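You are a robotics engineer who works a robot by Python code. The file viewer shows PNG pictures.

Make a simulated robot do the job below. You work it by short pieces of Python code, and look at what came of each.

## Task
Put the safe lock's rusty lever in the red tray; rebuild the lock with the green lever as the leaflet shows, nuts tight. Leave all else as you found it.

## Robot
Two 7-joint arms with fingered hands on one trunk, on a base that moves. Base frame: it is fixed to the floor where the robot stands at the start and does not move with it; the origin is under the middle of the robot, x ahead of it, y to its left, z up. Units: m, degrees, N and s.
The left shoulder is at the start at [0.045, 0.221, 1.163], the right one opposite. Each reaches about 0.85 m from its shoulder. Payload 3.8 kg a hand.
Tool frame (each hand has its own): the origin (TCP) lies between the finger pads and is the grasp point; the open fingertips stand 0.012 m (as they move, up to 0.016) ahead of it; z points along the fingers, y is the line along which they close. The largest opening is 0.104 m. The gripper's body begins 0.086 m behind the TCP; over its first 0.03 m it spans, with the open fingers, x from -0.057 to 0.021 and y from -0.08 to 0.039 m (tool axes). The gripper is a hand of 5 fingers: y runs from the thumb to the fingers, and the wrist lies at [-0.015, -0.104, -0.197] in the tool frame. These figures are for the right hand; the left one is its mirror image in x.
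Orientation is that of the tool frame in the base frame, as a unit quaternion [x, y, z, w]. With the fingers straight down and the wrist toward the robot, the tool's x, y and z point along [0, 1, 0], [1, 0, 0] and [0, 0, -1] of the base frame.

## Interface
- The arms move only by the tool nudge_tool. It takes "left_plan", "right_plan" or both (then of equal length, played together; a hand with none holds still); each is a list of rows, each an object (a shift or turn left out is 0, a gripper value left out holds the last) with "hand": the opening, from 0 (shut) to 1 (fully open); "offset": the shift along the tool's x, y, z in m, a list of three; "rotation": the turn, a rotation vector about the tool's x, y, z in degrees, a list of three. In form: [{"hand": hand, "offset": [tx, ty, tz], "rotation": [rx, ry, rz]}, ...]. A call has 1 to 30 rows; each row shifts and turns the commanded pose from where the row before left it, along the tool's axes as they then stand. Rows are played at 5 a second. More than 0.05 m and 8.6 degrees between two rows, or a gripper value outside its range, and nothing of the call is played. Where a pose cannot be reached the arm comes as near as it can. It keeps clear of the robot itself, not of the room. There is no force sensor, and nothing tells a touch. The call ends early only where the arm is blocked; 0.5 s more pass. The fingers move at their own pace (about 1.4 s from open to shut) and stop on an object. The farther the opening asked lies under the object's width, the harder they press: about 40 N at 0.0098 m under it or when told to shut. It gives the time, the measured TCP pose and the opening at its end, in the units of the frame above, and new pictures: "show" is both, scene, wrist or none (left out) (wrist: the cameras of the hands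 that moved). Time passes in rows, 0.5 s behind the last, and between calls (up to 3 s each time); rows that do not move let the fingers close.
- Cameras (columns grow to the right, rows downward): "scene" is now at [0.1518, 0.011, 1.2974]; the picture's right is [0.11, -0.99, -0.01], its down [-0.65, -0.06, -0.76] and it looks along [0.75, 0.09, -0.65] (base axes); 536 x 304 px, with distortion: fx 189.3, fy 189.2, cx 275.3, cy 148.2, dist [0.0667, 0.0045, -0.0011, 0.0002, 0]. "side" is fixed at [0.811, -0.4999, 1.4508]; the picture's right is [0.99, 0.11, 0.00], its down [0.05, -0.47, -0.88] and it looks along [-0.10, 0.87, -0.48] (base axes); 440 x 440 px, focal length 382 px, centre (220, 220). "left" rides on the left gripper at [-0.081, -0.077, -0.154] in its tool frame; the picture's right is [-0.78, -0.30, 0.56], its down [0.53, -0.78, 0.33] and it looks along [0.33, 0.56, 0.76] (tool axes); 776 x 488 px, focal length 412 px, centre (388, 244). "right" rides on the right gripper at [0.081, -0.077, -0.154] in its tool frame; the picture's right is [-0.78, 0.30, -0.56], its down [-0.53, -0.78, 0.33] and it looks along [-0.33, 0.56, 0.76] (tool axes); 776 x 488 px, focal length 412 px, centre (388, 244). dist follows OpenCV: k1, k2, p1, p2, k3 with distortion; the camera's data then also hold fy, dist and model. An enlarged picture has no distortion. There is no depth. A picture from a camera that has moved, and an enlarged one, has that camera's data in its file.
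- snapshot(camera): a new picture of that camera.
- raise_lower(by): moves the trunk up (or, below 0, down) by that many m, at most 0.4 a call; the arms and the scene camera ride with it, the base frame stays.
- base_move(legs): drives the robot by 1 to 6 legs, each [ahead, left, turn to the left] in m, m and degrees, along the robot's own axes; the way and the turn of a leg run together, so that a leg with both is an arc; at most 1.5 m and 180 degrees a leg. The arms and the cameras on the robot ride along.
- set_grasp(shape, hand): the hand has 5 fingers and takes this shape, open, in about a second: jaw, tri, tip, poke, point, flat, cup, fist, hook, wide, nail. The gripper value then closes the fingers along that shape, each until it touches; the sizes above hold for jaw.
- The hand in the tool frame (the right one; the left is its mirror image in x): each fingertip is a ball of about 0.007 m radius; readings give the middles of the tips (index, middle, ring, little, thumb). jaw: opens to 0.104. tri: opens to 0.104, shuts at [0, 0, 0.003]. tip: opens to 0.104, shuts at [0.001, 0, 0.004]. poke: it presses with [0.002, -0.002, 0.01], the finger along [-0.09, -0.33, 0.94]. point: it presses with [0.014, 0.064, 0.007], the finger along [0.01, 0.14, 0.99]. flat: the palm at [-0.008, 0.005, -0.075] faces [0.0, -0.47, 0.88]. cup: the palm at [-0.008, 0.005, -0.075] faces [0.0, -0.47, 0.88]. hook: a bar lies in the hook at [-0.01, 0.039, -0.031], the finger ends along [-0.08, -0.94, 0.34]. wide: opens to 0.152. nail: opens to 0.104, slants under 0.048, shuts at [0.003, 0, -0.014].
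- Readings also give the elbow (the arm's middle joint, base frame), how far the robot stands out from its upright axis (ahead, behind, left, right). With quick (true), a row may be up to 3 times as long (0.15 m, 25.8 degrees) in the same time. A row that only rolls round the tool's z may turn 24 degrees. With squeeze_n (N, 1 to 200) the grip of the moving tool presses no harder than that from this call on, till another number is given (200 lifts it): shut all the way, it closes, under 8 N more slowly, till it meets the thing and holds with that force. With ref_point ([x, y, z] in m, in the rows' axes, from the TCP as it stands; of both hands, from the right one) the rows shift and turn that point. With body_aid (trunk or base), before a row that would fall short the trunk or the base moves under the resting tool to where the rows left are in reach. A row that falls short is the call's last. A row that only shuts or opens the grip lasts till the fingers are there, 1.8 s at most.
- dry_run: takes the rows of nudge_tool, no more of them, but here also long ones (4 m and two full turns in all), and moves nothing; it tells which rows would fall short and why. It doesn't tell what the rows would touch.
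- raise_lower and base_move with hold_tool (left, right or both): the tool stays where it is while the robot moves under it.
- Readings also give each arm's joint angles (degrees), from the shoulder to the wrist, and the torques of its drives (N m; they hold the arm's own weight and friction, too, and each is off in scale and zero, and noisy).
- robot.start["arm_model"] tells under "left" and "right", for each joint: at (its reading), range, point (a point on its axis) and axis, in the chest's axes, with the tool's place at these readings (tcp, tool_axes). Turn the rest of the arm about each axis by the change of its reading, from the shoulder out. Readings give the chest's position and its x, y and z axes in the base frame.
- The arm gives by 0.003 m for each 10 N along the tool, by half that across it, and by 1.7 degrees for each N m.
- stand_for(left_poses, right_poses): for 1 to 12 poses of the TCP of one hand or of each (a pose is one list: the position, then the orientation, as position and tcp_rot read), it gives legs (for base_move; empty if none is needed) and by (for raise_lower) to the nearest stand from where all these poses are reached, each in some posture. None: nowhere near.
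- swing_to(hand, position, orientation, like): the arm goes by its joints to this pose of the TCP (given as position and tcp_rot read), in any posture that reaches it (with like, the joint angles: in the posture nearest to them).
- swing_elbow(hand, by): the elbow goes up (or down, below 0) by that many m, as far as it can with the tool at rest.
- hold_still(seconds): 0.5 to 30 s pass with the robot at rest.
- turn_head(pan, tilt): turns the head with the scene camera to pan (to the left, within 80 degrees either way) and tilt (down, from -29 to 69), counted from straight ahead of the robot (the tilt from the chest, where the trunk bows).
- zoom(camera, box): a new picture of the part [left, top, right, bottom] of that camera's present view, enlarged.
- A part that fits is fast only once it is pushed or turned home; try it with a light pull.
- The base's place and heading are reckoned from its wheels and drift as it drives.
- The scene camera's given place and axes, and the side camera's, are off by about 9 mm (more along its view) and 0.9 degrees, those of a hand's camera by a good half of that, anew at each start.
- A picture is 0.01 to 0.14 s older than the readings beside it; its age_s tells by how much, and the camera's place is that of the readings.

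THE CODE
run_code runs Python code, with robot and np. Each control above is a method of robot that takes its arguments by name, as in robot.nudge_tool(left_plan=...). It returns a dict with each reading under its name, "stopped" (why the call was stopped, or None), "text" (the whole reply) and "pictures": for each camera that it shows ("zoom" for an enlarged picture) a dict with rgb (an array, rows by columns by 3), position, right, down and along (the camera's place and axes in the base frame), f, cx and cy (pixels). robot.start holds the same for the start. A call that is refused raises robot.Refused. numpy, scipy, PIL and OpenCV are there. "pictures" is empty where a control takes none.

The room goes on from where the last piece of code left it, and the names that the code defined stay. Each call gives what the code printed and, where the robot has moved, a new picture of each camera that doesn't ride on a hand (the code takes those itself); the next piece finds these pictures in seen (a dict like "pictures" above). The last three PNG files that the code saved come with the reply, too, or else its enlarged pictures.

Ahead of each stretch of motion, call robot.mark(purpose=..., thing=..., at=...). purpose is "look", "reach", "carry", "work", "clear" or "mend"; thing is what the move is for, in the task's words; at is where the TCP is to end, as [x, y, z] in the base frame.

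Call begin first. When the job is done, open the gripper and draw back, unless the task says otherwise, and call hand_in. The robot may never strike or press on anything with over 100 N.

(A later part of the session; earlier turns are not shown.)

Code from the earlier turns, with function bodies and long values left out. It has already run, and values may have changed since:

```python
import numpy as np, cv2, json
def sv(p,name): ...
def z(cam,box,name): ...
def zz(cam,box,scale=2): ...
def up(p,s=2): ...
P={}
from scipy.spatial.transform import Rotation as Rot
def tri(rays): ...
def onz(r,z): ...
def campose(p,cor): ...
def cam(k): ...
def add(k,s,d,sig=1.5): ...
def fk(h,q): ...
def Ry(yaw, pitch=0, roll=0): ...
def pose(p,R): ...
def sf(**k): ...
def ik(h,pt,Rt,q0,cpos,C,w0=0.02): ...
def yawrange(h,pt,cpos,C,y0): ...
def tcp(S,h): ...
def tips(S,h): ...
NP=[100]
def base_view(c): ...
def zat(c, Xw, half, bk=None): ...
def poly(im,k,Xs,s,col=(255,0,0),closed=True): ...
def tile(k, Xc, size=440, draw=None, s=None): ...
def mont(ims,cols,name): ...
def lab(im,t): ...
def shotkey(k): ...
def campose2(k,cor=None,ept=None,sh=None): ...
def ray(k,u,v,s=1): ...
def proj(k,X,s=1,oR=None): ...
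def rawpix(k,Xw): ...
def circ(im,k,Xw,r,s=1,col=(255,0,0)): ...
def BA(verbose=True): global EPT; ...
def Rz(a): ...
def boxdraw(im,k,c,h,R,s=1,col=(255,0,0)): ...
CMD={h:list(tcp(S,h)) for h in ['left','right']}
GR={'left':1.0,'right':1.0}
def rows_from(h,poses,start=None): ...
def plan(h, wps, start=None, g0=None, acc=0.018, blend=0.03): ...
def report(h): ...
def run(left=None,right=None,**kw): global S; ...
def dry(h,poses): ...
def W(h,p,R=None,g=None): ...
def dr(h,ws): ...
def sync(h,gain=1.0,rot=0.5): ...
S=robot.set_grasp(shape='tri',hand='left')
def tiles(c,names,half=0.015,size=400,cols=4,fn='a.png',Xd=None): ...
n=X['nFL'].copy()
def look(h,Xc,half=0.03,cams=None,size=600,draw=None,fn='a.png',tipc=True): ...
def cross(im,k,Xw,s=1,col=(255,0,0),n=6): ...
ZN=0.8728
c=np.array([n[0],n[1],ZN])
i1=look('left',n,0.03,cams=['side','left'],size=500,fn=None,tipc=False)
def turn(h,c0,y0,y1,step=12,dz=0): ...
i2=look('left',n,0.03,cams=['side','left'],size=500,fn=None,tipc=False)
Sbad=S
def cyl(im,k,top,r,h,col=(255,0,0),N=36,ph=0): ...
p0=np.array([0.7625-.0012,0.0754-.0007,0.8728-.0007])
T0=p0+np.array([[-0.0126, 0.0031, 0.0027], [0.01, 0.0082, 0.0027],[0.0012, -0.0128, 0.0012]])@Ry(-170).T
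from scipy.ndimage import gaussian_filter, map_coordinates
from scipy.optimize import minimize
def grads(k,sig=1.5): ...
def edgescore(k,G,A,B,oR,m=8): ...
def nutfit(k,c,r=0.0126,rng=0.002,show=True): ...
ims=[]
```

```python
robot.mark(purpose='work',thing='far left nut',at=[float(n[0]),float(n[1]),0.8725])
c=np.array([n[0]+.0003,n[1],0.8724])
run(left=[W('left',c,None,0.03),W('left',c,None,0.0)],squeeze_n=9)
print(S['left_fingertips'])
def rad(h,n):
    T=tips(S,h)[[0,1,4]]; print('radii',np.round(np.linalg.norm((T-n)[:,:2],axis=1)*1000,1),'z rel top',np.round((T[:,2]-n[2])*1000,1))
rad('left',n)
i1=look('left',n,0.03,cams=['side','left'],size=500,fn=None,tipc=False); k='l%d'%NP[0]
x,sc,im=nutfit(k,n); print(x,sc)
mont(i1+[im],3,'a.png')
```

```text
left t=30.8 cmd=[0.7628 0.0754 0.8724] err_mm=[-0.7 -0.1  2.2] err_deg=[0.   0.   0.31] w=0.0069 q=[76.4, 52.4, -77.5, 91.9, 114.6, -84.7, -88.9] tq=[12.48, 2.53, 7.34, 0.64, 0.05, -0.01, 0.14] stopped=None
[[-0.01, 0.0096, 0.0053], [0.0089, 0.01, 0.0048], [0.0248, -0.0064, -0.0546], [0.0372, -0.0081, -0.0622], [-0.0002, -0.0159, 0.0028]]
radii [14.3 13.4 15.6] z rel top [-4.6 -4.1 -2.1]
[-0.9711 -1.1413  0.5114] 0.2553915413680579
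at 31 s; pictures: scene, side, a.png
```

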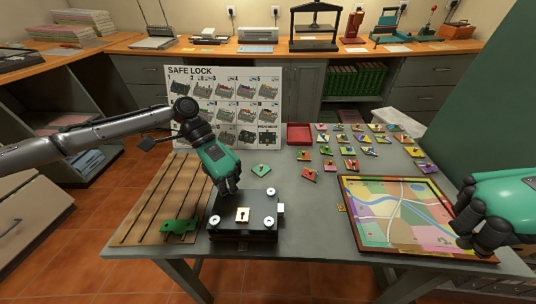

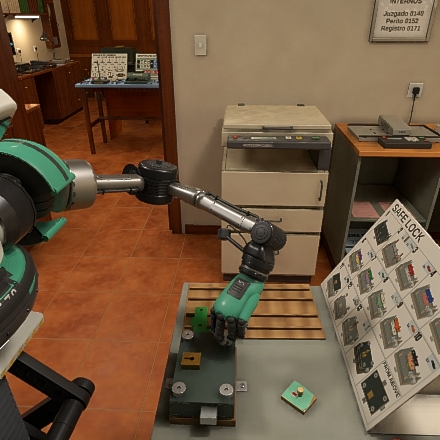

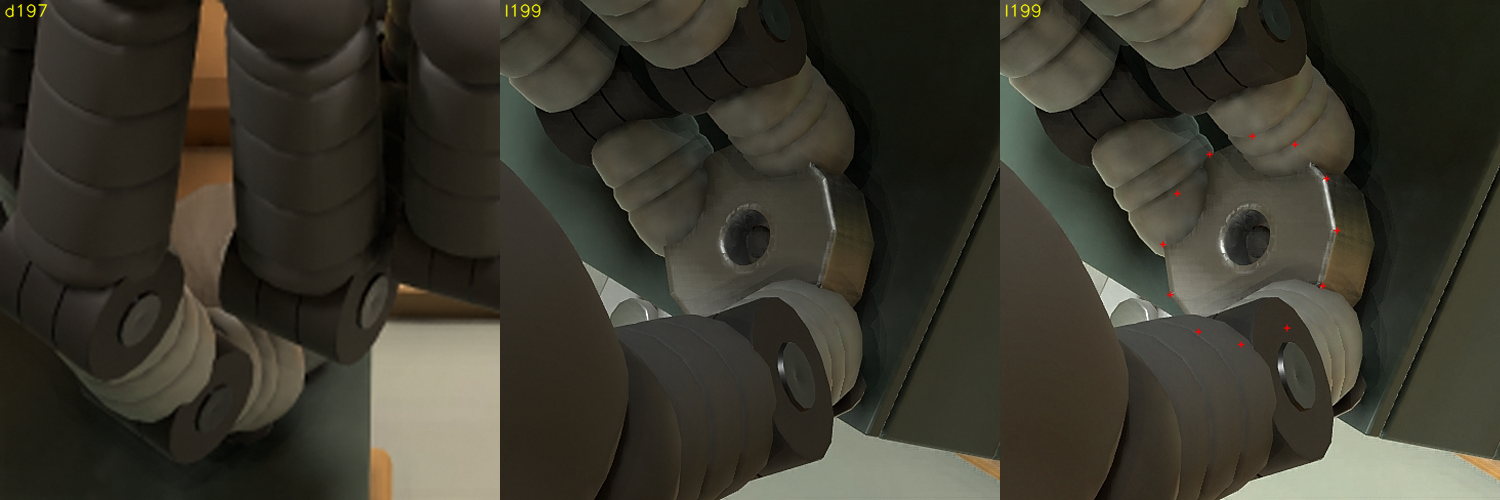

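```python
run(left=turn('left',c,-125,-55,step=8,dz=0.001)); c=CMD['left'][0].copy()
print(S['left_fingertips']); rad('left',n)
i1=look('left',n,0.03,cams=['scene','side','left'],size=500,fn=None,tipc=False); k='l%d'%NP[0]
x,sc,im=nutfit(k,n); print(x,sc)
mont(i1+[im],4,'a.png')
```

```text
left t=33.6 cmd=[0.7628 0.0754 0.8734] err_mm=[-0.   0.8  0. ] err_deg=[-0.4  -0.25  0.02] w=0.0058 q=[73.3, 73.4, -80.3, 120.9, 83.4, -45.0, -9.8] tq=[9.12, 3.06, 7.74, 1.85, 0.46, 0.39, 0.2] stopped=None
[[-0.0086, 0.0086, 0.0043], [0.0103, 0.0085, 0.0049], [0.0252, -0.0037, -0.0661], [0.037, -0.0056, -0.0698], [0.0001, -0.0143, 0.0032]]
radii [11.3 13.6 14.8] z rel top [-4.7 -5.3 -3.8]
[ 0.319  -1.2714 13.4507] 0.25902339511402445
at 34 s; pictures: scene, side, a.png
```

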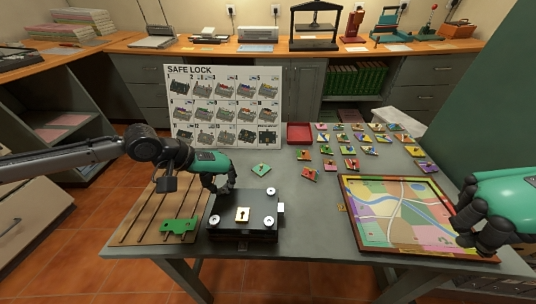

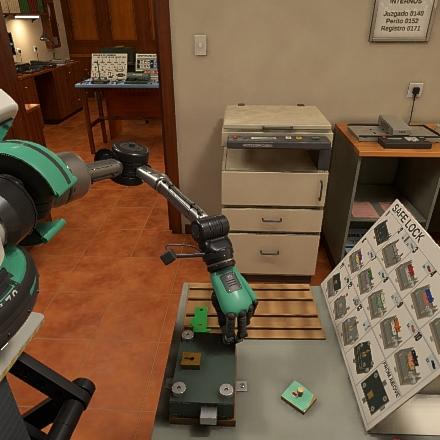

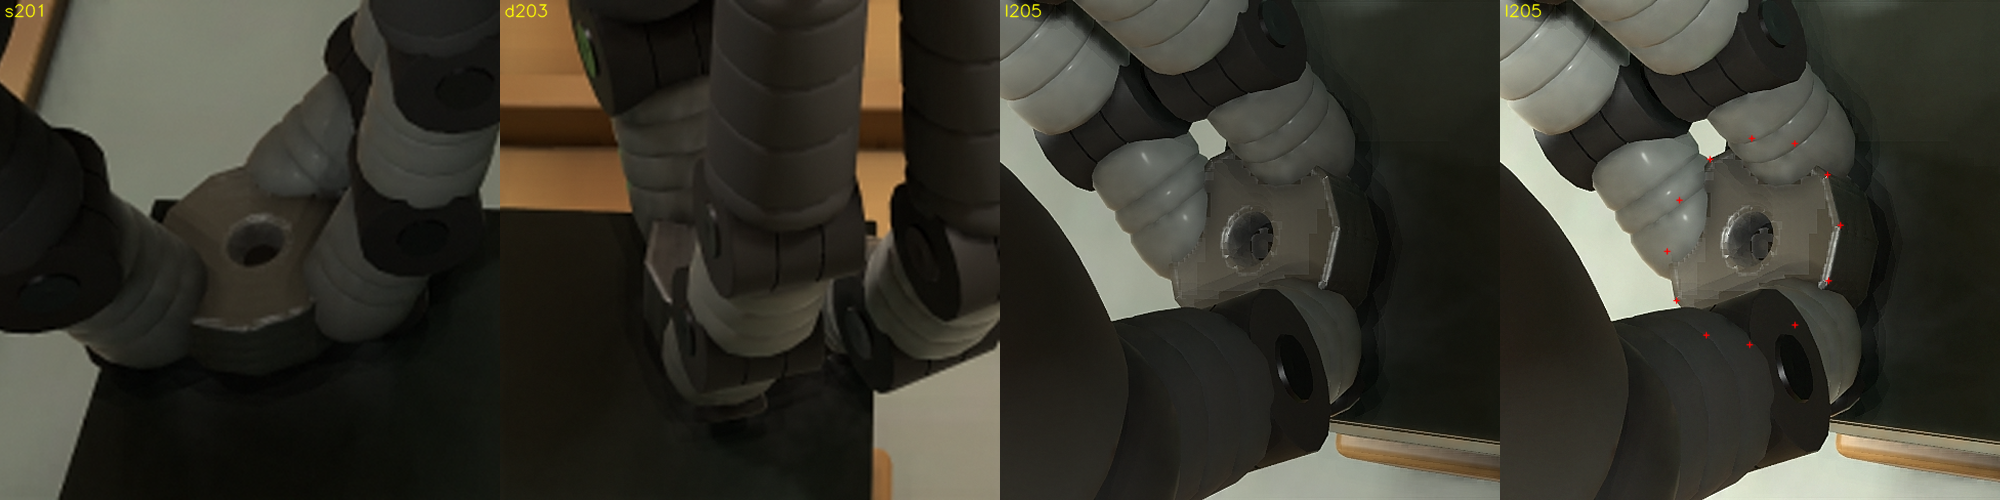

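```python
run(left=turn('left',c,-55,45,step=8,dz=0.0005)); c=CMD['left'][0].copy()
rad('left',n)
i1=look('left',n,0.03,cams=['left'],size=500,fn=None,tipc=False)
run(left=[W('left',c,None,0.036)])
def nutz(k,c,r=0.0126,zr=(-2,14)):
    G=grads(k); oR=campose2(k)
    def V(x):
        t=np.radians(x[1]+30*np.arange(13)); return np.column_stack([c[0]+x[2]/1000+r*np.cos(t),c[1]+x[3]/1000+r*np.sin(t),c[2]+x[0]/1000+0*t])
    def f(x):
        v=V(x); return -edgescore(k,G,v[:-1],v[1:],oR)+0.02*(x[2]**2+x[3]**2)
    cand=sorted([(f([z_,p,0,0]),z_,p,0,0) for z_ in np.arange(zr[0],zr[1],.3) for p in range(0,30,5)])[:4]
    best=min((minimize(f,c_[1:],method='Nelder-Mead',options={'xatol':.02,'fatol':1e-5,'initial_simplex':np.array(c_[1:])+np.vstack([np.zeros(4),np.diag([.2,4,.15,.15])])}) for c_ in cand),key=lambda s:s.fun)
    im=np.clip(P[k]['rgb'].astype(float)*1.3,0,255).astype(np.uint8)
    for v in V(best.x)[:-1]: cross(im,k,v,1,n=3)
    x=best.x.copy(); x[1]%=30
    return x,-best.fun,lab(im,k)
def measure_nut(n,cams=('scene','side','left'),half=0.025):
    ims=[]
    for cc in cams:
        k=zat(cc,n+[0,0,.002],half); tile(k,n,500)
        x,sc,im=nutz(k,n); print(cc,k,'rise,phase,dx,dy',np.round(x,2),round(sc,3)); ims.append(im)
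    return ims
mont(i1+measure_nut(n),4,'a.png')
```

```text
left t=36.9 cmd=[0.7628 0.0754 0.8739] err_mm=[-1.5  0.7  0.5] err_deg=[-0.24 -0.27  0.08] w=0.0057 q=[68.2, 49.0, -77.4, 125.7, 35.3, -109.4, 112.8] tq=[12.17, 1.27, 7.91, 1.97, -0.75, 0.07, 0.15] stopped=None
radii [12.7 14.2 13.5] z rel top [-3.6 -4.4 -2.3]
left t=38.8 cmd=[0.7628 0.0754 0.8739] err_mm=[-1.2  0.5  0.2] err_deg=[-0.3  -0.12  0.08] w=0.0349 q=[68.2, 48.9, -77.4, 125.6, 35.4, -109.3, 112.6] tq=[12.32, 2.29, 8.22, 2.01, -0.76, -0.13, 0.18] stopped=None
scene s209 rise,phase,dx,dy [ 0.74 21.67  0.04 -0.04] 0.297
side d211 rise,phase,dx,dy [ 0.33 22.83 -0.14  0.08] 0.49
left l213 rise,phase,dx,dy [ 0.89 23.86  0.56  0.72] 0.554
at 40 s; pictures: scene, side, a.png
```

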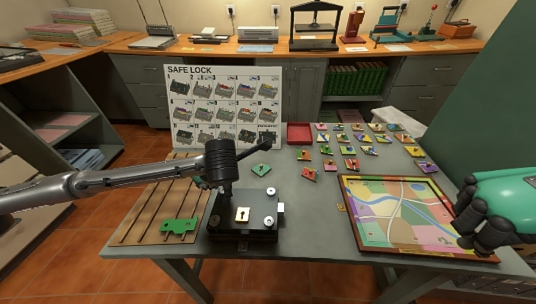

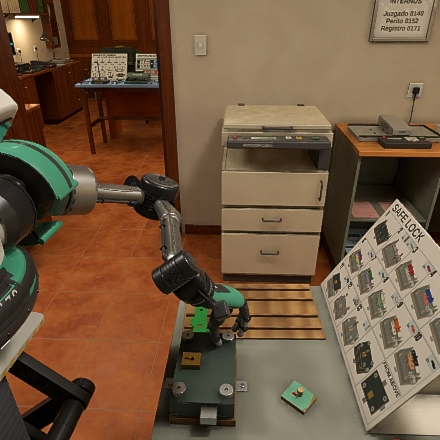

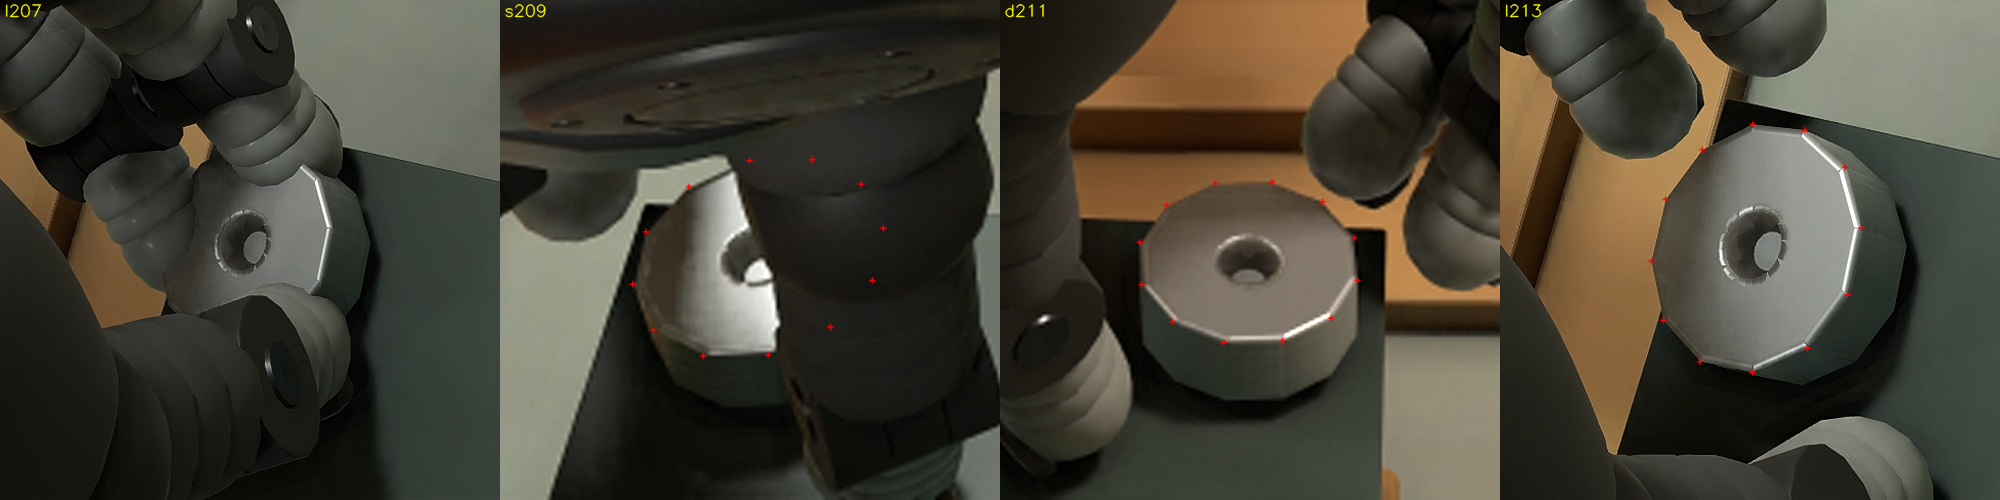

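```python
def rows_from(h,poses,start=None):
    p,R=start or CMD[h]; rows=[]
    for q,Q,g in poses:
        row={'offset':[round(float(a),7)+0.0 for a in R.T@(q-p)],'rotation':[round(float(a),5)+0.0 for a in np.degrees(Rot.from_matrix(R.T@Q).as_rotvec())]}
        if g is not None: row['hand']=float(np.clip(g,0,1))
        rows.append(row); p,R=q,Q
    return rows
def spin(c0,c1,y0,y1,step,g=None,c2=None,g_end=None):
    # first and last rows are short (may shift), the rows between only roll
    s=np.sign(y1-y0); a=8.0; mid=abs(y1-y0)-2*a; N=int(np.ceil(mid/step-1e-9))
    ys=[y0+s*a]+[y0+s*(a+mid*(i+1)/N) for i in range(N)]+[y1]
    G=None if g is None else g/0.104
    out=[(np.array(c1,float),Ry(y),G) for y in ys]
    if c2 is not None: out[-1]=(np.array(c2,float),Ry(y1),G)
    if g_end is not None: out[-1]=(out[-1][0],out[-1][1],g_end/0.104)
    return out
def grip(c,y,g): return [(np.array(c,float),Ry(y),g/0.104)]
c=np.array([n[0]+.0005,n[1],0.8738])
run(left=spin(None,c,45,-195,23,g=0.038,g_end=0.032)+grip(c,-195,0)+spin(None,c+[0,0,.0005],-195,45,15,c2=c+[0,0,.003]),squeeze_n=9)
rad('left',n)
i1=look('left',n,0.03,cams=['left'],size=500,fn=None,tipc=False)
mont(i1+measure_nut(n,('side','left')),3,'a.png')
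```

```text
left t=50.7 cmd=[0.763  0.0754 0.8768] err_mm=[ 0.8  1.5 -1.1] err_deg=[-0.21  0.09  0.08] w=0.013 q=[84.6, 49.6, -94.0, 125.2, 44.1, -103.1, 120.0] tq=[13.62, 0.67, 9.13, 1.77, -0.38, -0.46, 0.09] stopped=None
radii [15.6 17.5 17.5] z rel top [-2.6 -3.  -1. ]
side d217 rise,phase,dx,dy [ 1.05 17.17 -0.07  0.04] 0.279
left l219 rise,phase,dx,dy [ 1.65 19.22 -0.15  0.45] 0.338
at 52 s; pictures: scene, side, a.png
```

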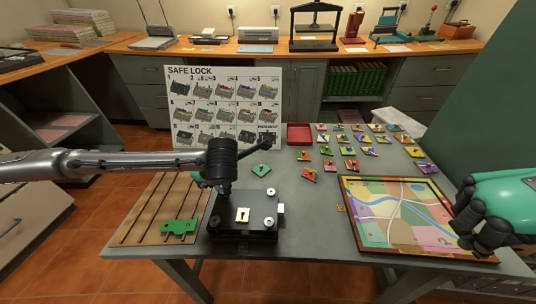

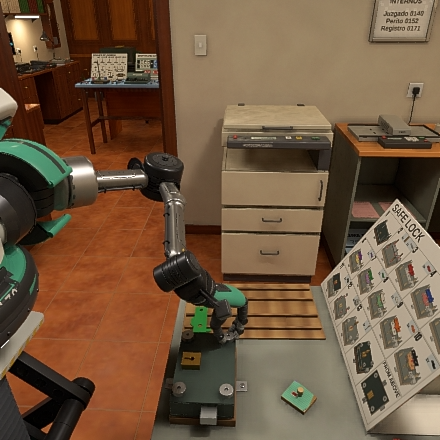

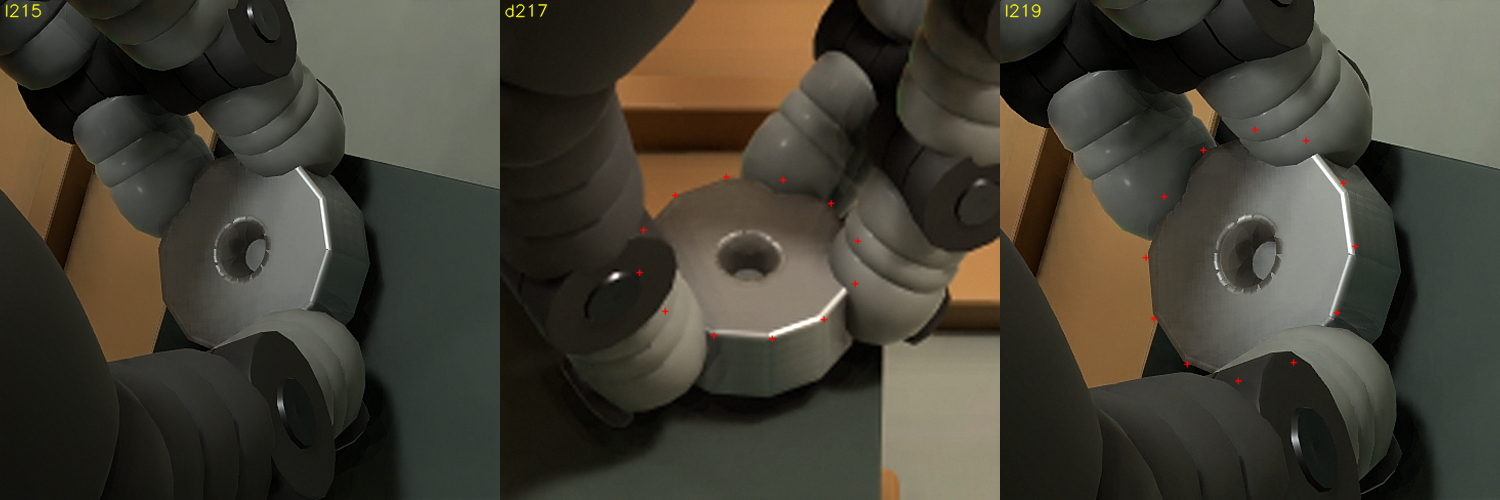

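```python
def rise_of(n,cc='side',zr=(-2,14)):
    k=zat(cc,n+[0,0,.003],0.025); tile(k,n,500); x,sc,im=nutz(k,n,zr=zr); return x,sc,im
def unscrew_stroke(n,rise,ya,yb,off=(0.0005,0)):
    c=np.array([n[0]+off[0],n[1]+off[1],0.8735+rise/1000])
    ps=grip(CMD['left'][0],yb,0.036)+spin(None,c,yb,ya,23,g=0.038,g_end=0.032)+grip(c,ya,0)+spin(None,c+[0,0,.0005],ya,yb,16,c2=c+[0,0,.0032])
    run(left=ps,squeeze_n=9)
rise=1.1; ims=[]
for i in range(2):
    unscrew_stroke(n,rise,-195,45); rad('left',n)
    x,sc,im=rise_of(n); print('rise',x,sc); ims.append(im)
    jump=x[0]-rise; rise=x[0]
    if jump>1.3 or jump<0.3: break
mont(ims+look('left',n,0.03,cams=['left'],size=500,fn=None,tipc=False),3,'a.png')
```

```text
left t=62.4 cmd=[0.763  0.0754 0.8778] err_mm=[-0.2  0.4 -1.5] err_deg=[ 0.17 -0.19  0.33] w=0.0154 q=[90.9, 48.8, -100.3, 125.4, 46.9, -101.2, 123.1] tq=[13.36, 0.54, 8.84, 1.05, -0.42, -0.38, 0.09] stopped=None
radii [15.8 18.  16.3] z rel top [-1.6 -0.3 -0.1]
rise [ 1.6421 28.0751 -0.1088  0.0568] 0.2945518872896294
left t=72.1 cmd=[0.763  0.0754 0.8783] err_mm=[-0.1  0.1 -1.3] err_deg=[-0.26 -0.02  0.23] w=0.0153 q=[95.4, 48.4, -104.7, 125.5, 49.2, -98.8, 124.7] tq=[14.24, 0.63, 9.01, 0.27, -0.65, -0.61, 0.11] stopped=None
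radii [16.7 17.4 16.5] z rel top [-0.8 -0.7  0.7]
rise [ 2.3069 21.7789 -0.1341  0.0522] 0.2872200902657567
at 73 s; pictures: scene, side, a.png
```

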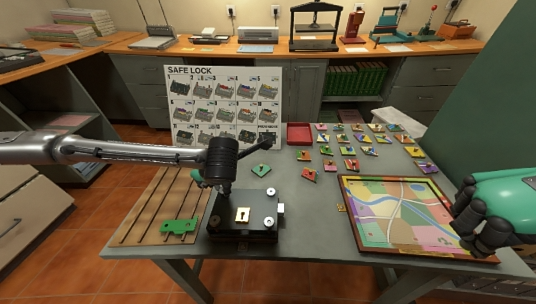

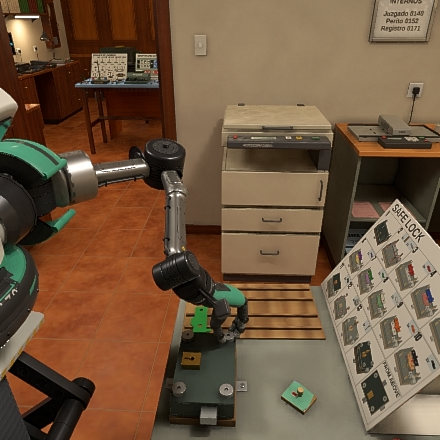

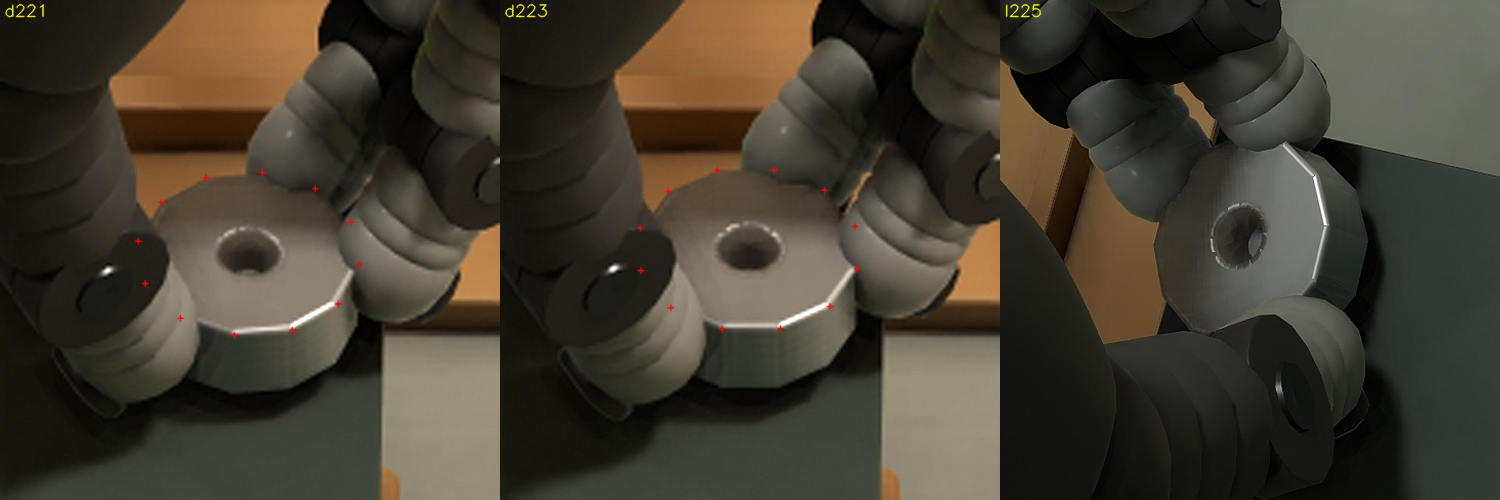

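```python
ims=[]
for i in range(4):
    unscrew_stroke(n,rise,-195,45); rad('left',n)
    x,sc,im=rise_of(n); print('rise',x,sc); ims.append(im)
    jump=x[0]-rise; rise=x[0]
    if jump>1.2 or jump<0.3: break
mont(ims+look('left',n,0.03,cams=['left'],size=500,fn=None,tipc=False),3,'a.png')
```

```text
left t=83.9 cmd=[0.763  0.0754 0.879 ] err_mm=[-0.4  0.  -0.1] err_deg=[-0.43 -0.44  0.48] w=0.0167 q=[95.5, 48.4, -104.8, 125.6, 49.2, -98.7, 125.2] tq=[13.15, -0.57, 9.59, 0.43, -0.73, 0.24, 0.24] stopped=None
radii [17.3 16.6 17.1] z rel top [0.7 0.1 2.1]
rise [ 4.2629 21.2387 -0.0308  0.0038] 0.2968169564894925
at 85 s; pictures: scene, side, a.png
```

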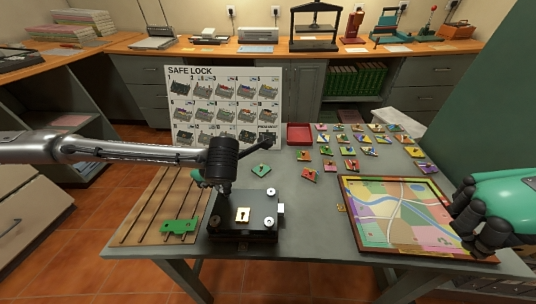

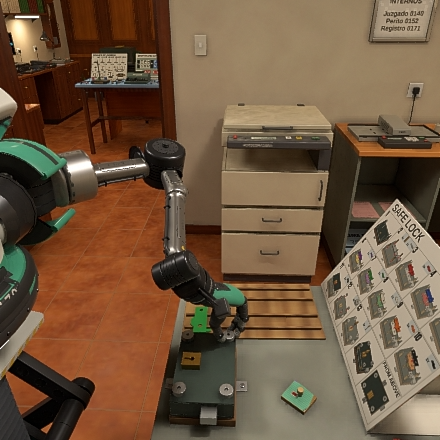

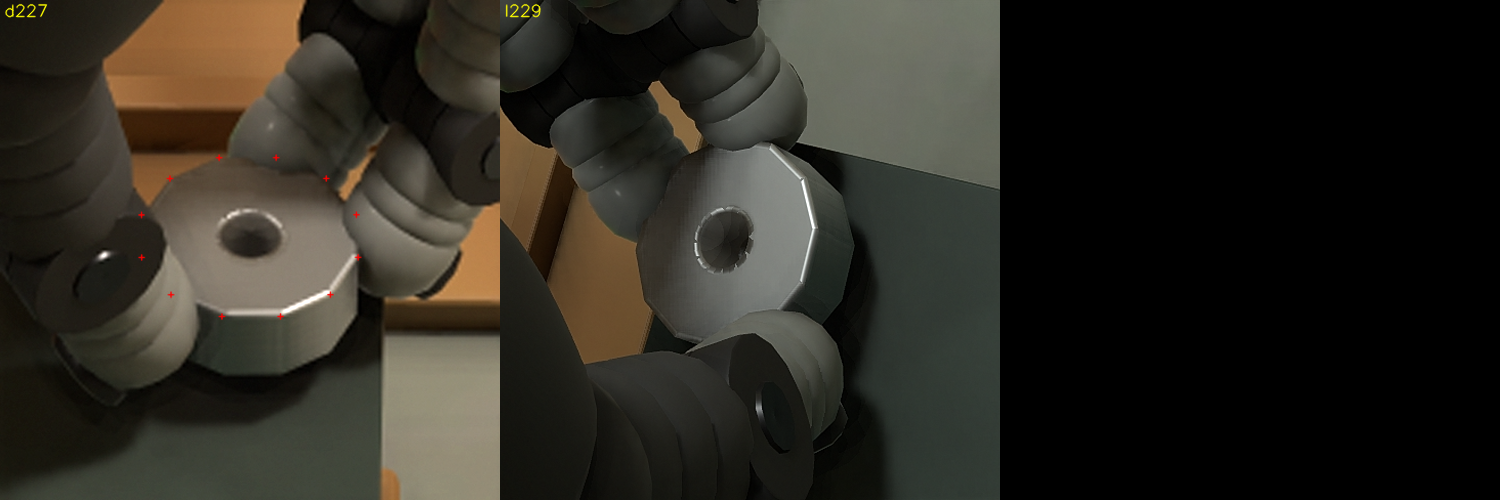

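```python
PK={'nFL':np.array([0.838,0.085]),'nFR':np.array([0.842,-0.075]),'nNR':np.array([0.71,-0.16]),'nNL':np.array([0.89,0.092])}
ZT=0.8013
robot.mark(purpose='carry',thing='far left nut',at=[0.838,0.085,0.815])
c=CMD['left'][0].copy(); q=PK['nFL']
ps=plan('left',[(c+[0,0,.012],None,None,0.005),(c+[0,0,.022],Ry(40),None,0.02),([q[0]-.005,q[1],0.895],Ry(-30)),([q[0],q[1],0.84],Ry(-75),None,0.03),([q[0],q[1],0.8185],Ry(-75),None,0.01)],blend=0.012)
print(len(ps)); run(left=ps)
m=np.array([q[0],q[1],tcp(S,'left')[0][2]-0.0006])
ims=look('left',m,0.03,size=500,fn=None,tipc=False,draw=lambda im,k:cyl(im,k,m,.0126,.0096))
k=zat('side',n,0.02); im=tile(k,n,500); ims.append(lab(im,k))
k=zat('scene',n,0.02); im=tile(k,n,500); ims.append(lab(im,k))
mont(ims,3,'a.png')
```

```text
25
left t=90.4 cmd=[0.838  0.085  0.8185] err_mm=[ 0.4 -0.4 -1.4] err_deg=[-0.03  0.23  0.17] w=0.0364 q=[87.4, 55.4, -101.2, 89.3, 116.9, -45.4, -57.0] tq=[14.83, 1.95, 9.54, 0.25, 0.39, 0.47, 0.22] stopped=None
at 91 s; pictures: scene, side, a.png
```

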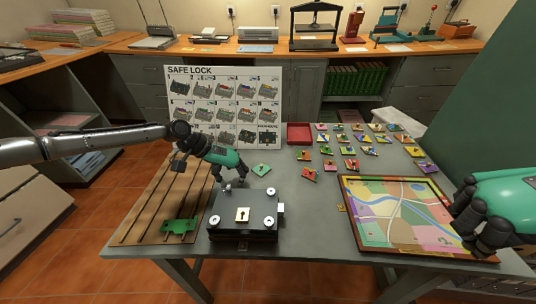

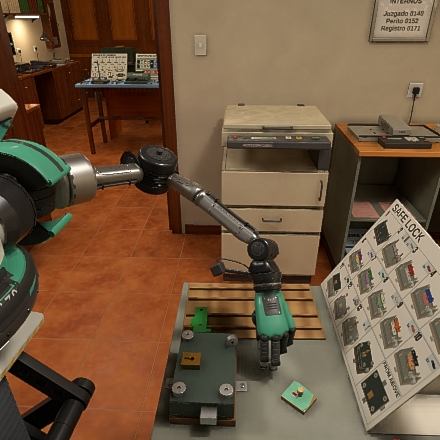

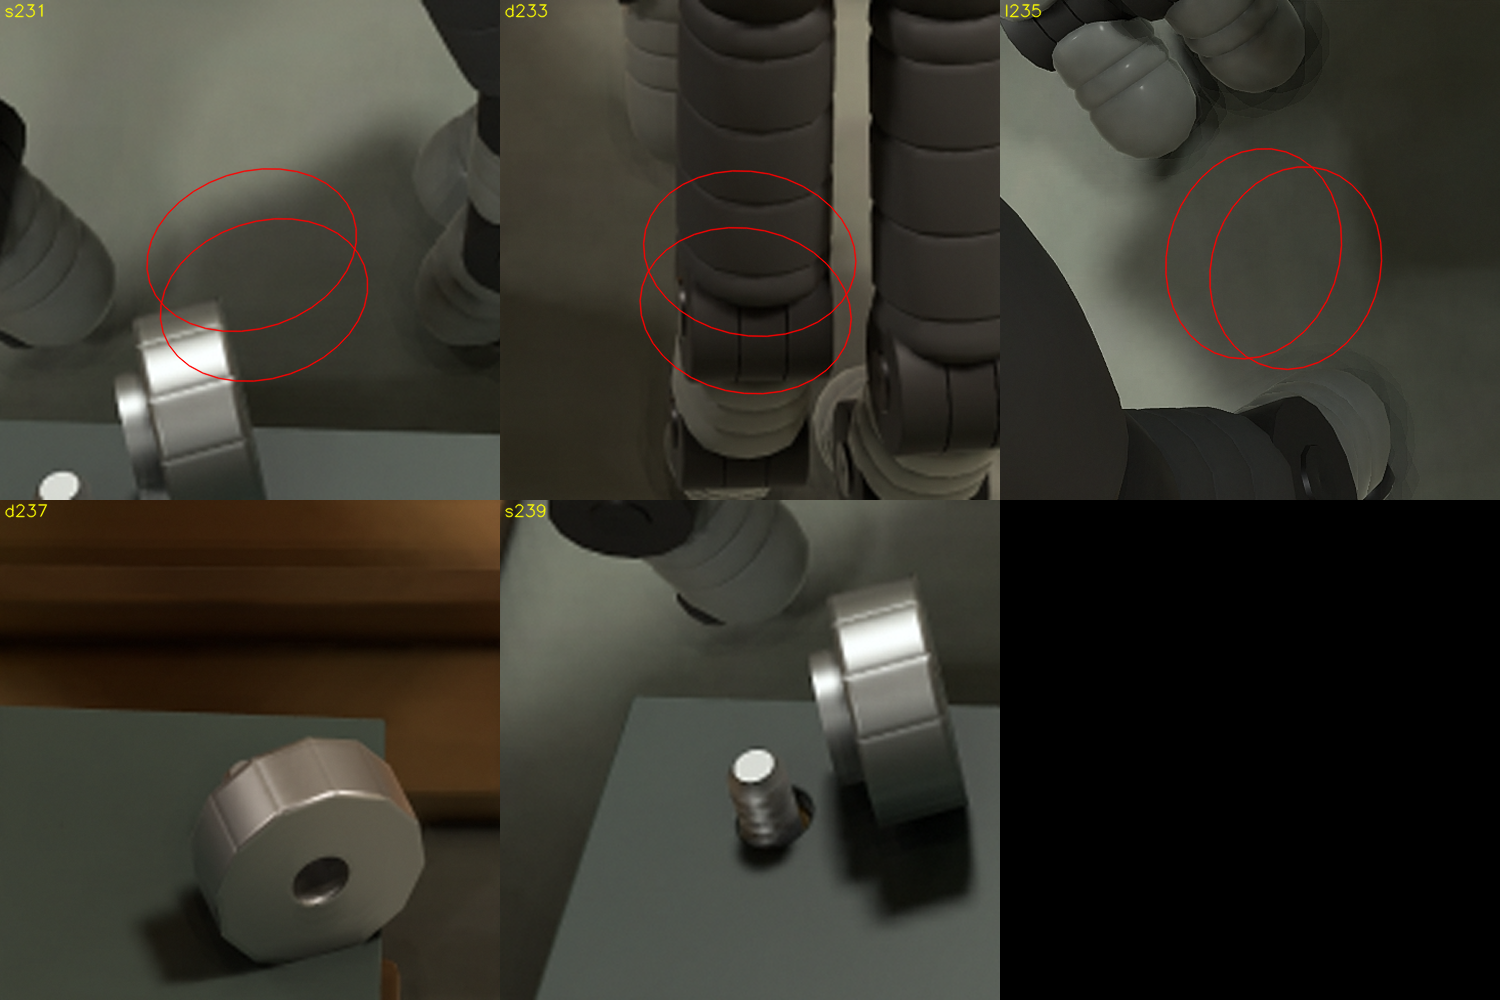

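```python
def run(left=None,right=None,quiet=False,**kw):
    global S
    pl={h:list(x) for h,x in (('left',left),('right',right)) if x}
    N=max(len(x) for x in pl.values())
    for h in pl: pl[h]+=[pl[h][-1]]*(N-len(pl[h]))
    nch=int(np.ceil(N/30)); sz=int(np.ceil(N/nch))
    for i in range(0,N,sz):
        args={h+'_plan':rows_from(h,pl[h][i:i+sz]) for h in pl}
        S=robot.nudge_tool(**args,**kw)
        for h in pl:
            for q,Q,g in pl[h][i:i+sz]:
                CMD[h]=[np.array(q),Q]
                if g is not None: GR[h]=g
        if S['stopped']:
            print(S['text'])
            for h in pl: report(h)
            raise RuntimeError('stopped: '+str(S['stopped']))
    for h in pl: report(h)
print(GR)
def nutdraw(im,k,top,ax,ph=0,col=(255,0,0)):
    ax=ax/np.linalg.norm(ax); a=np.cross([0,0,1],ax) if abs(ax[2])<.9 else np.array([1.,0,0])-ax*ax[0]; a/=np.linalg.norm(a); b=np.cross(ax,a)
    t=np.radians(ph+30*np.arange(12))[:,None]; ring=a*np.cos(t)+b*np.sin(t)
    poly(im,k,top+.0126*ring,1,col); poly(im,k,top+.0126*ring-ax*.0096,1,col); poly(im,k,top+.0065*ring-ax*.0126,1,col); cross(im,k,top,1,col,3)
top=onz(ray('d237',321,380),0.8613+.0122); print(top)
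print(tri([ray('d237',321,380),ray('s239',442,190)]))
a1=onz(ray('d237',265,462),0.8613); a2=onz(ray('d237',376,437),0.8613); print(a1,a2)
v1=onz(ray('d237',281,301),0.8857); v2=onz(ray('d237',337,292),0.8857); print(v1,v2,np.degrees(np.arctan2(*(v2-v1)[[1,0]])))
ims=[]
for cc in ['scene','side']:
    k=zat(cc,top,0.025); im=tile(k,top,700); nutdraw(im,k,top,Rz(22)@[0,-1,0],15); ims.append(lab(im,k))
mont(ims,2,'a.png')
```

```text
{'left': np.float64(0.34615384615384615), 'right': np.float64(0.0)}
[0.7722 0.0578 0.8735]
(array([0.7722, 0.0578, 0.8735]), [1.2657561212902887e-05, 1.2657561213148723e-05])
[0.7661 0.0569 0.8613] [0.7782 0.0618 0.8613]
[0.7677 0.0571 0.8857] [0.7737 0.0591 0.8857] 18.301479095496653
at 93 s; pictures: a.png
```

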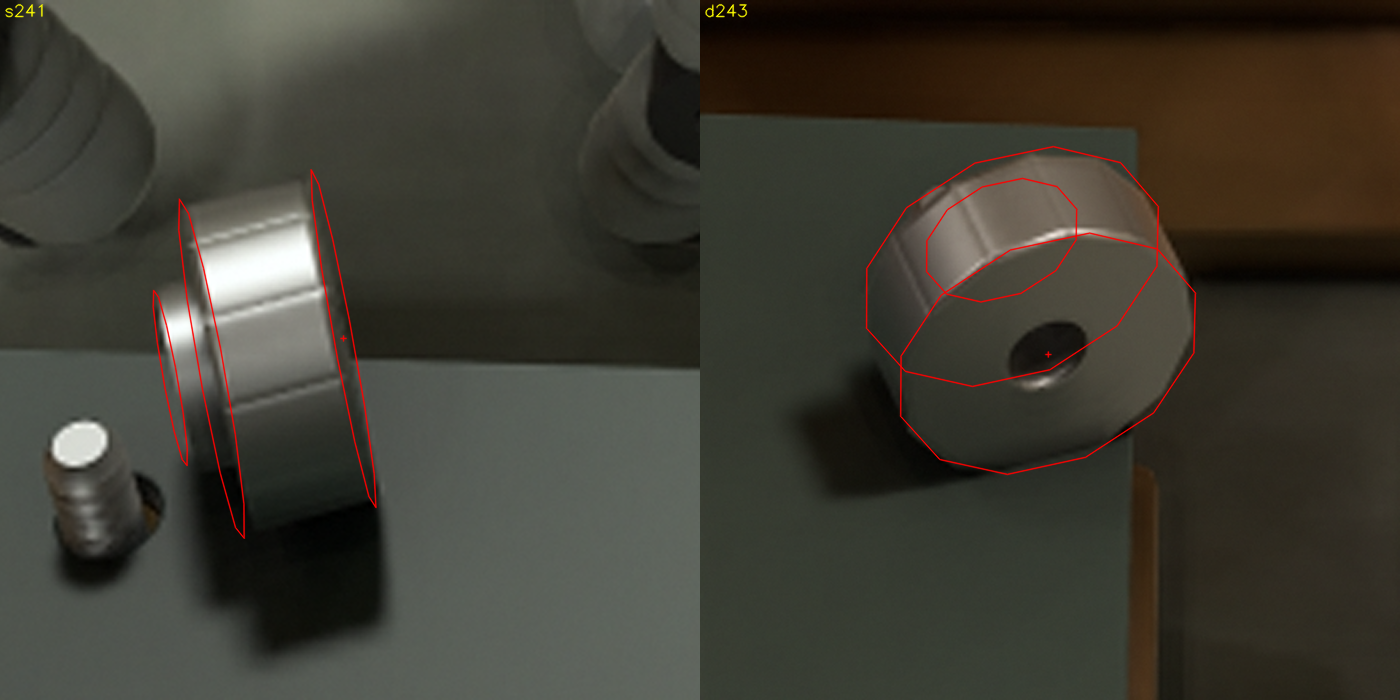

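```python
ax=Rz(22)@np.array([0,-1.,0]); gp=top-0.0045*ax
Rg=Ry(22,0,40); tg=gp-0.004*Rg[:,2]
robot.mark(purpose='mend',thing='far left nut',at=tg.tolist())
c=CMD['left'][0].copy()
ps=plan('left',[(c+[0,0,.07],Ry(-65),None),([0.81,0.06,0.945],Ry(-20,0,15)),(tg-0.06*Rg[:,2],Rg,None)])
dr('left',ps+[(tg,Rg,None),(tg+[0,0,.03],Rg,None),(np.array([.838,.085,.9]),Ry(10,0,-25),None),(np.array([.838,.085,.815]),Ry(10,0,-25),None)]); print(len(ps))
```

```text
every row is in reach
16
at 93 s; pictures: scene, side
```

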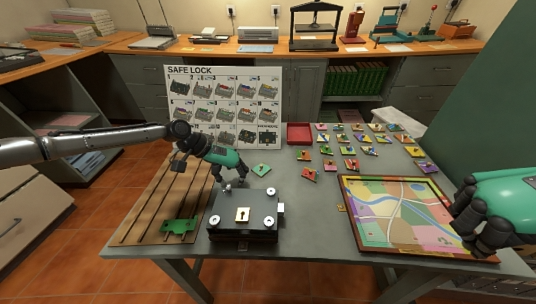

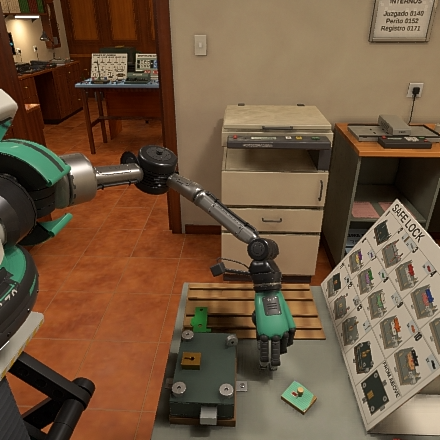

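```python
run(left=ps)
S=robot.set_grasp(shape='tip',hand='left'); GR['left']=1.0; print(S['left_fingertips'])
run(left=plan('left',[(tg-0.04*Rg[:,2],Rg,0.05,0.005),(tg-0.014*Rg[:,2],Rg,0.038,0.008)]))
print(S['left_fingertips'])
look('left',gp,0.035,draw=lambda im,k:nutdraw(im,k,top,ax,15));
```

```text
left t=99.1 cmd=[0.7859 0.0239 0.9225] err_mm=[-0.1  1.1 -0.3] err_deg=[ 0.03 -0.01  0.21] w=0.0364 q=[110.8, 14.3, -117.6, 100.2, 70.2, -107.7, 91.0] tq=[15.98, 1.52, 8.02, -2.31, -0.65, -0.55, 0.17] stopped=None
[[-0.0012, 0.0563, 0.0033], [0.0098, -0.0029, -0.0453], [0.0251, -0.0066, -0.0566], [0.0364, -0.0083, -0.0622], [0.0001, -0.0596, 0.0021]]
left t=102.2 cmd=[0.7748 0.0513 0.8873] err_mm=[-0.7 -2.3 -1.1] err_deg=[-0.19  0.19  0.03] w=0.0414 q=[109.3, 17.3, -122.2, 104.2, 67.5, -104.3, 94.7] tq=[15.16, 0.63, 7.39, -2.14, -0.66, -0.51, 0.25] stopped=None
[[0.0, 0.0259, 0.0041], [0.0079, -0.0028, -0.0467], [0.0251, -0.0066, -0.0566], [0.0364, -0.0083, -0.0622], [0.0, -0.0299, 0.0027]]
at 103 s; pictures: scene, side, a.png
```

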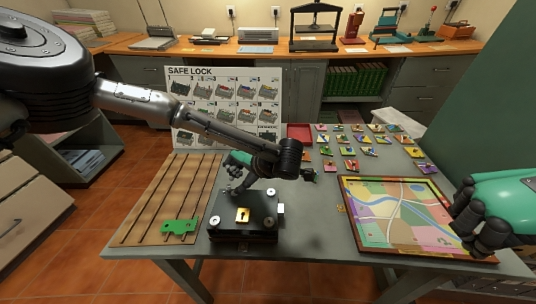

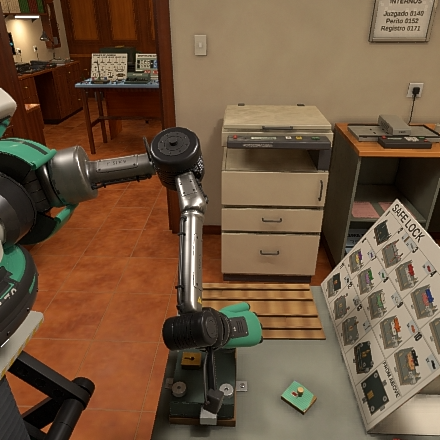

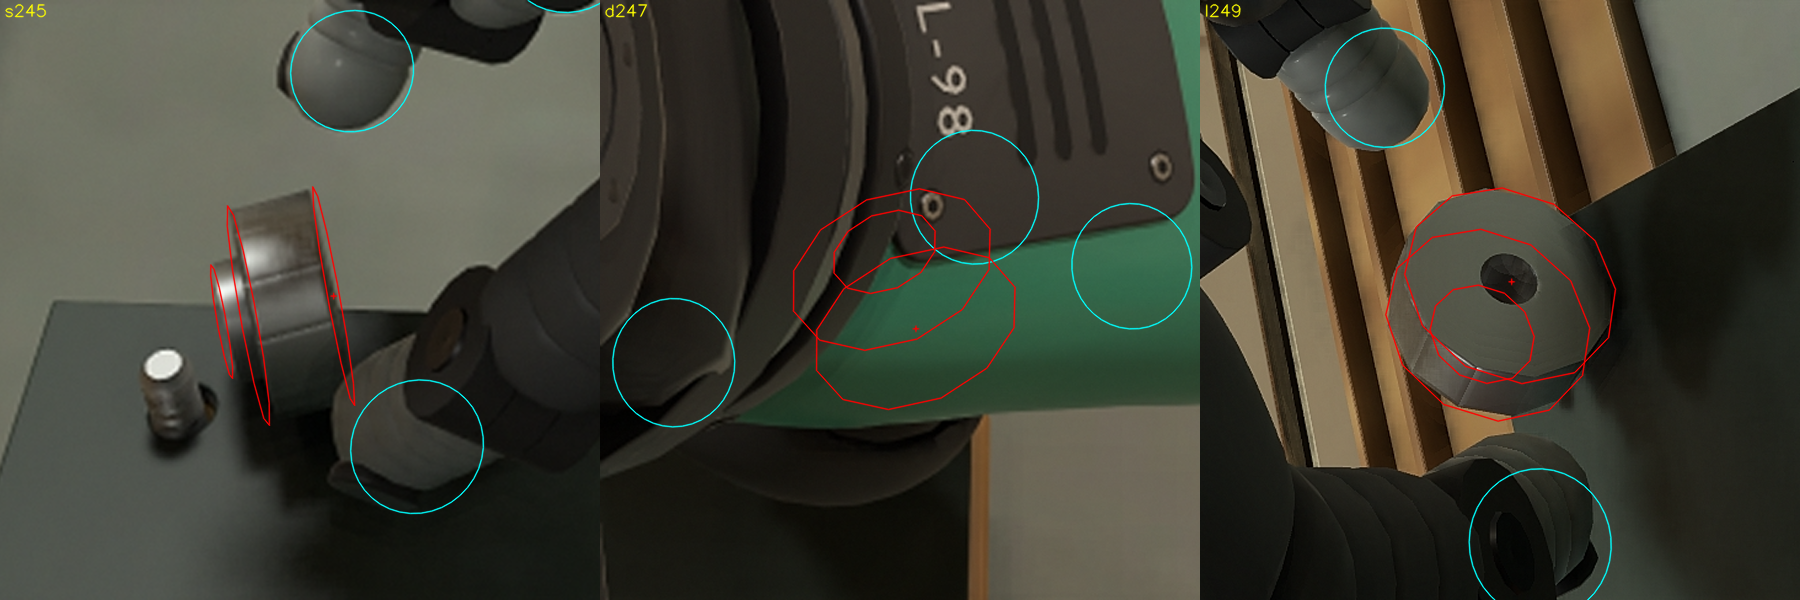

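```python
run(left=plan('left',[(tg+[0.0005,0.0015,0.0012],Rg,0.036,0.006)]))
print(S['left_fingertips'],tips(S,'left')[[0,4]],gp)
look('left',gp,0.035,cams=['scene','left'],draw=lambda im,k:nutdraw(im,k,top,ax,15));
```

```text
left t=105.8 cmd=[0.772  0.0611 0.8778] err_mm=[-1.8  0.5  0.4] err_deg=[-0.19  0.19  0.03] w=0.0361 q=[108.7, 18.7, -123.4, 105.3, 66.1, -103.6, 95.3] tq=[14.99, 0.5, 7.53, -2.2, -0.57, -0.56, 0.17] stopped=None
[[0.0002, 0.0236, 0.0035], [0.0079, -0.0028, -0.0467], [0.0247, -0.0065, -0.0551], [0.0364, -0.0083, -0.0622], [-0.0003, -0.0242, 0.0012]] [[0.7912 0.0727 0.8755]
 [0.7476 0.053  0.8772]] [0.7705 0.062  0.8735]
at 106 s; pictures: scene, side, a.png
```

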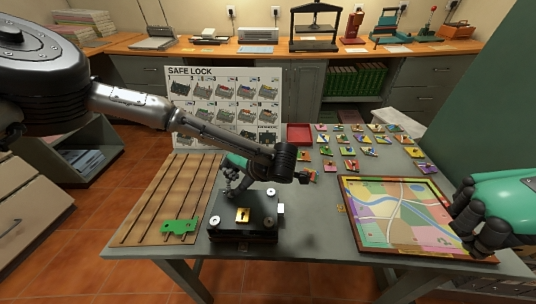

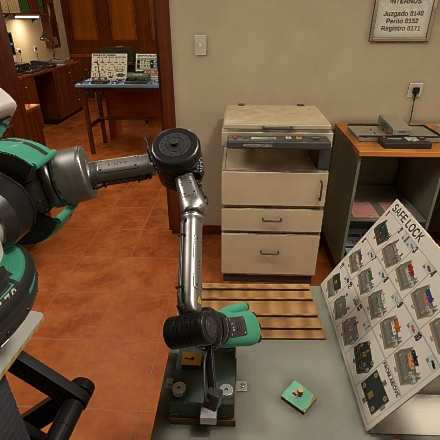

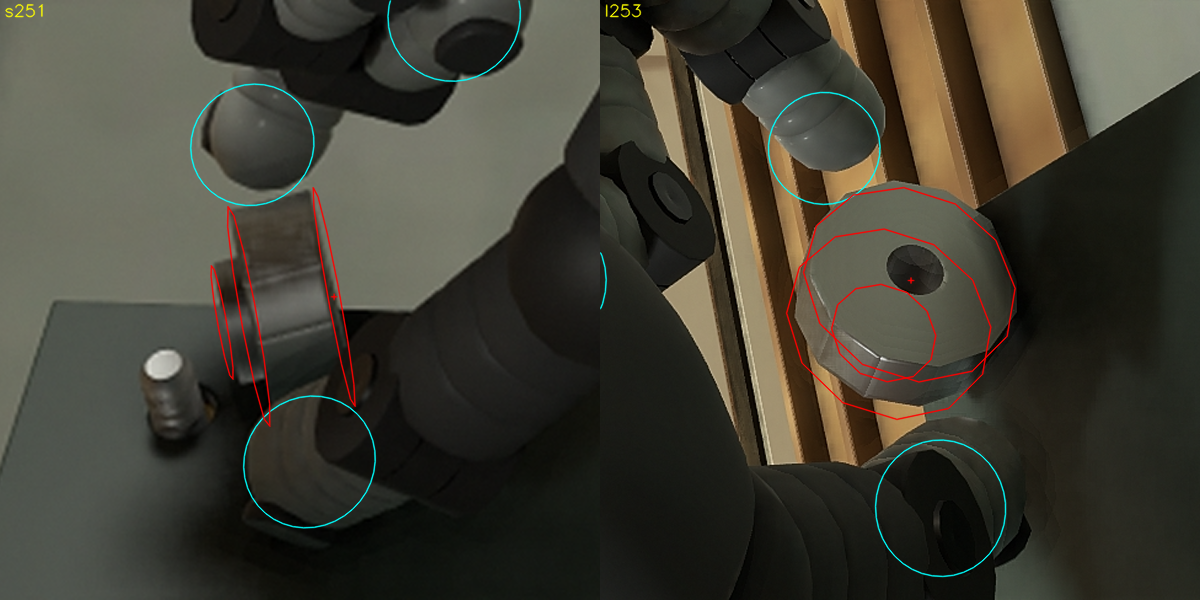

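```python
c=CMD['left'][0]+[0.0003,0,-0.0024]
run(left=[W('left',c,None,0.032),W('left',c,None,0.030),W('left',c,None,0.0)],squeeze_n=5)
print(S['left_fingertips'],tips(S,'left')[[0,4]])
i1=look('left',gp,0.035,cams=['scene','left'],draw=lambda im,k:nutdraw(im,k,top,ax,15),tipc=False)
```

```text
left t=109.9 cmd=[0.7723 0.0611 0.8754] err_mm=[-0.3  0.3 -0.7] err_deg=[-0.19  0.19  0.03] w=0.0201 q=[108.4, 18.5, -123.5, 105.1, 65.9, -103.4, 95.4] tq=[15.36, 1.02, 7.55, -1.99, -0.58, -0.58, 0.21] stopped=None
[[-0.001, 0.0145, 0.0039], [0.0091, -0.0031, -0.0514], [0.0254, -0.0069, -0.0595], [0.035, -0.0078, -0.0658], [-0.0001, -0.0192, 0.0035]] [[0.7848 0.0684 0.871 ]
 [0.7534 0.0562 0.872 ]]
at 110 s; pictures: scene, side, a.png
```

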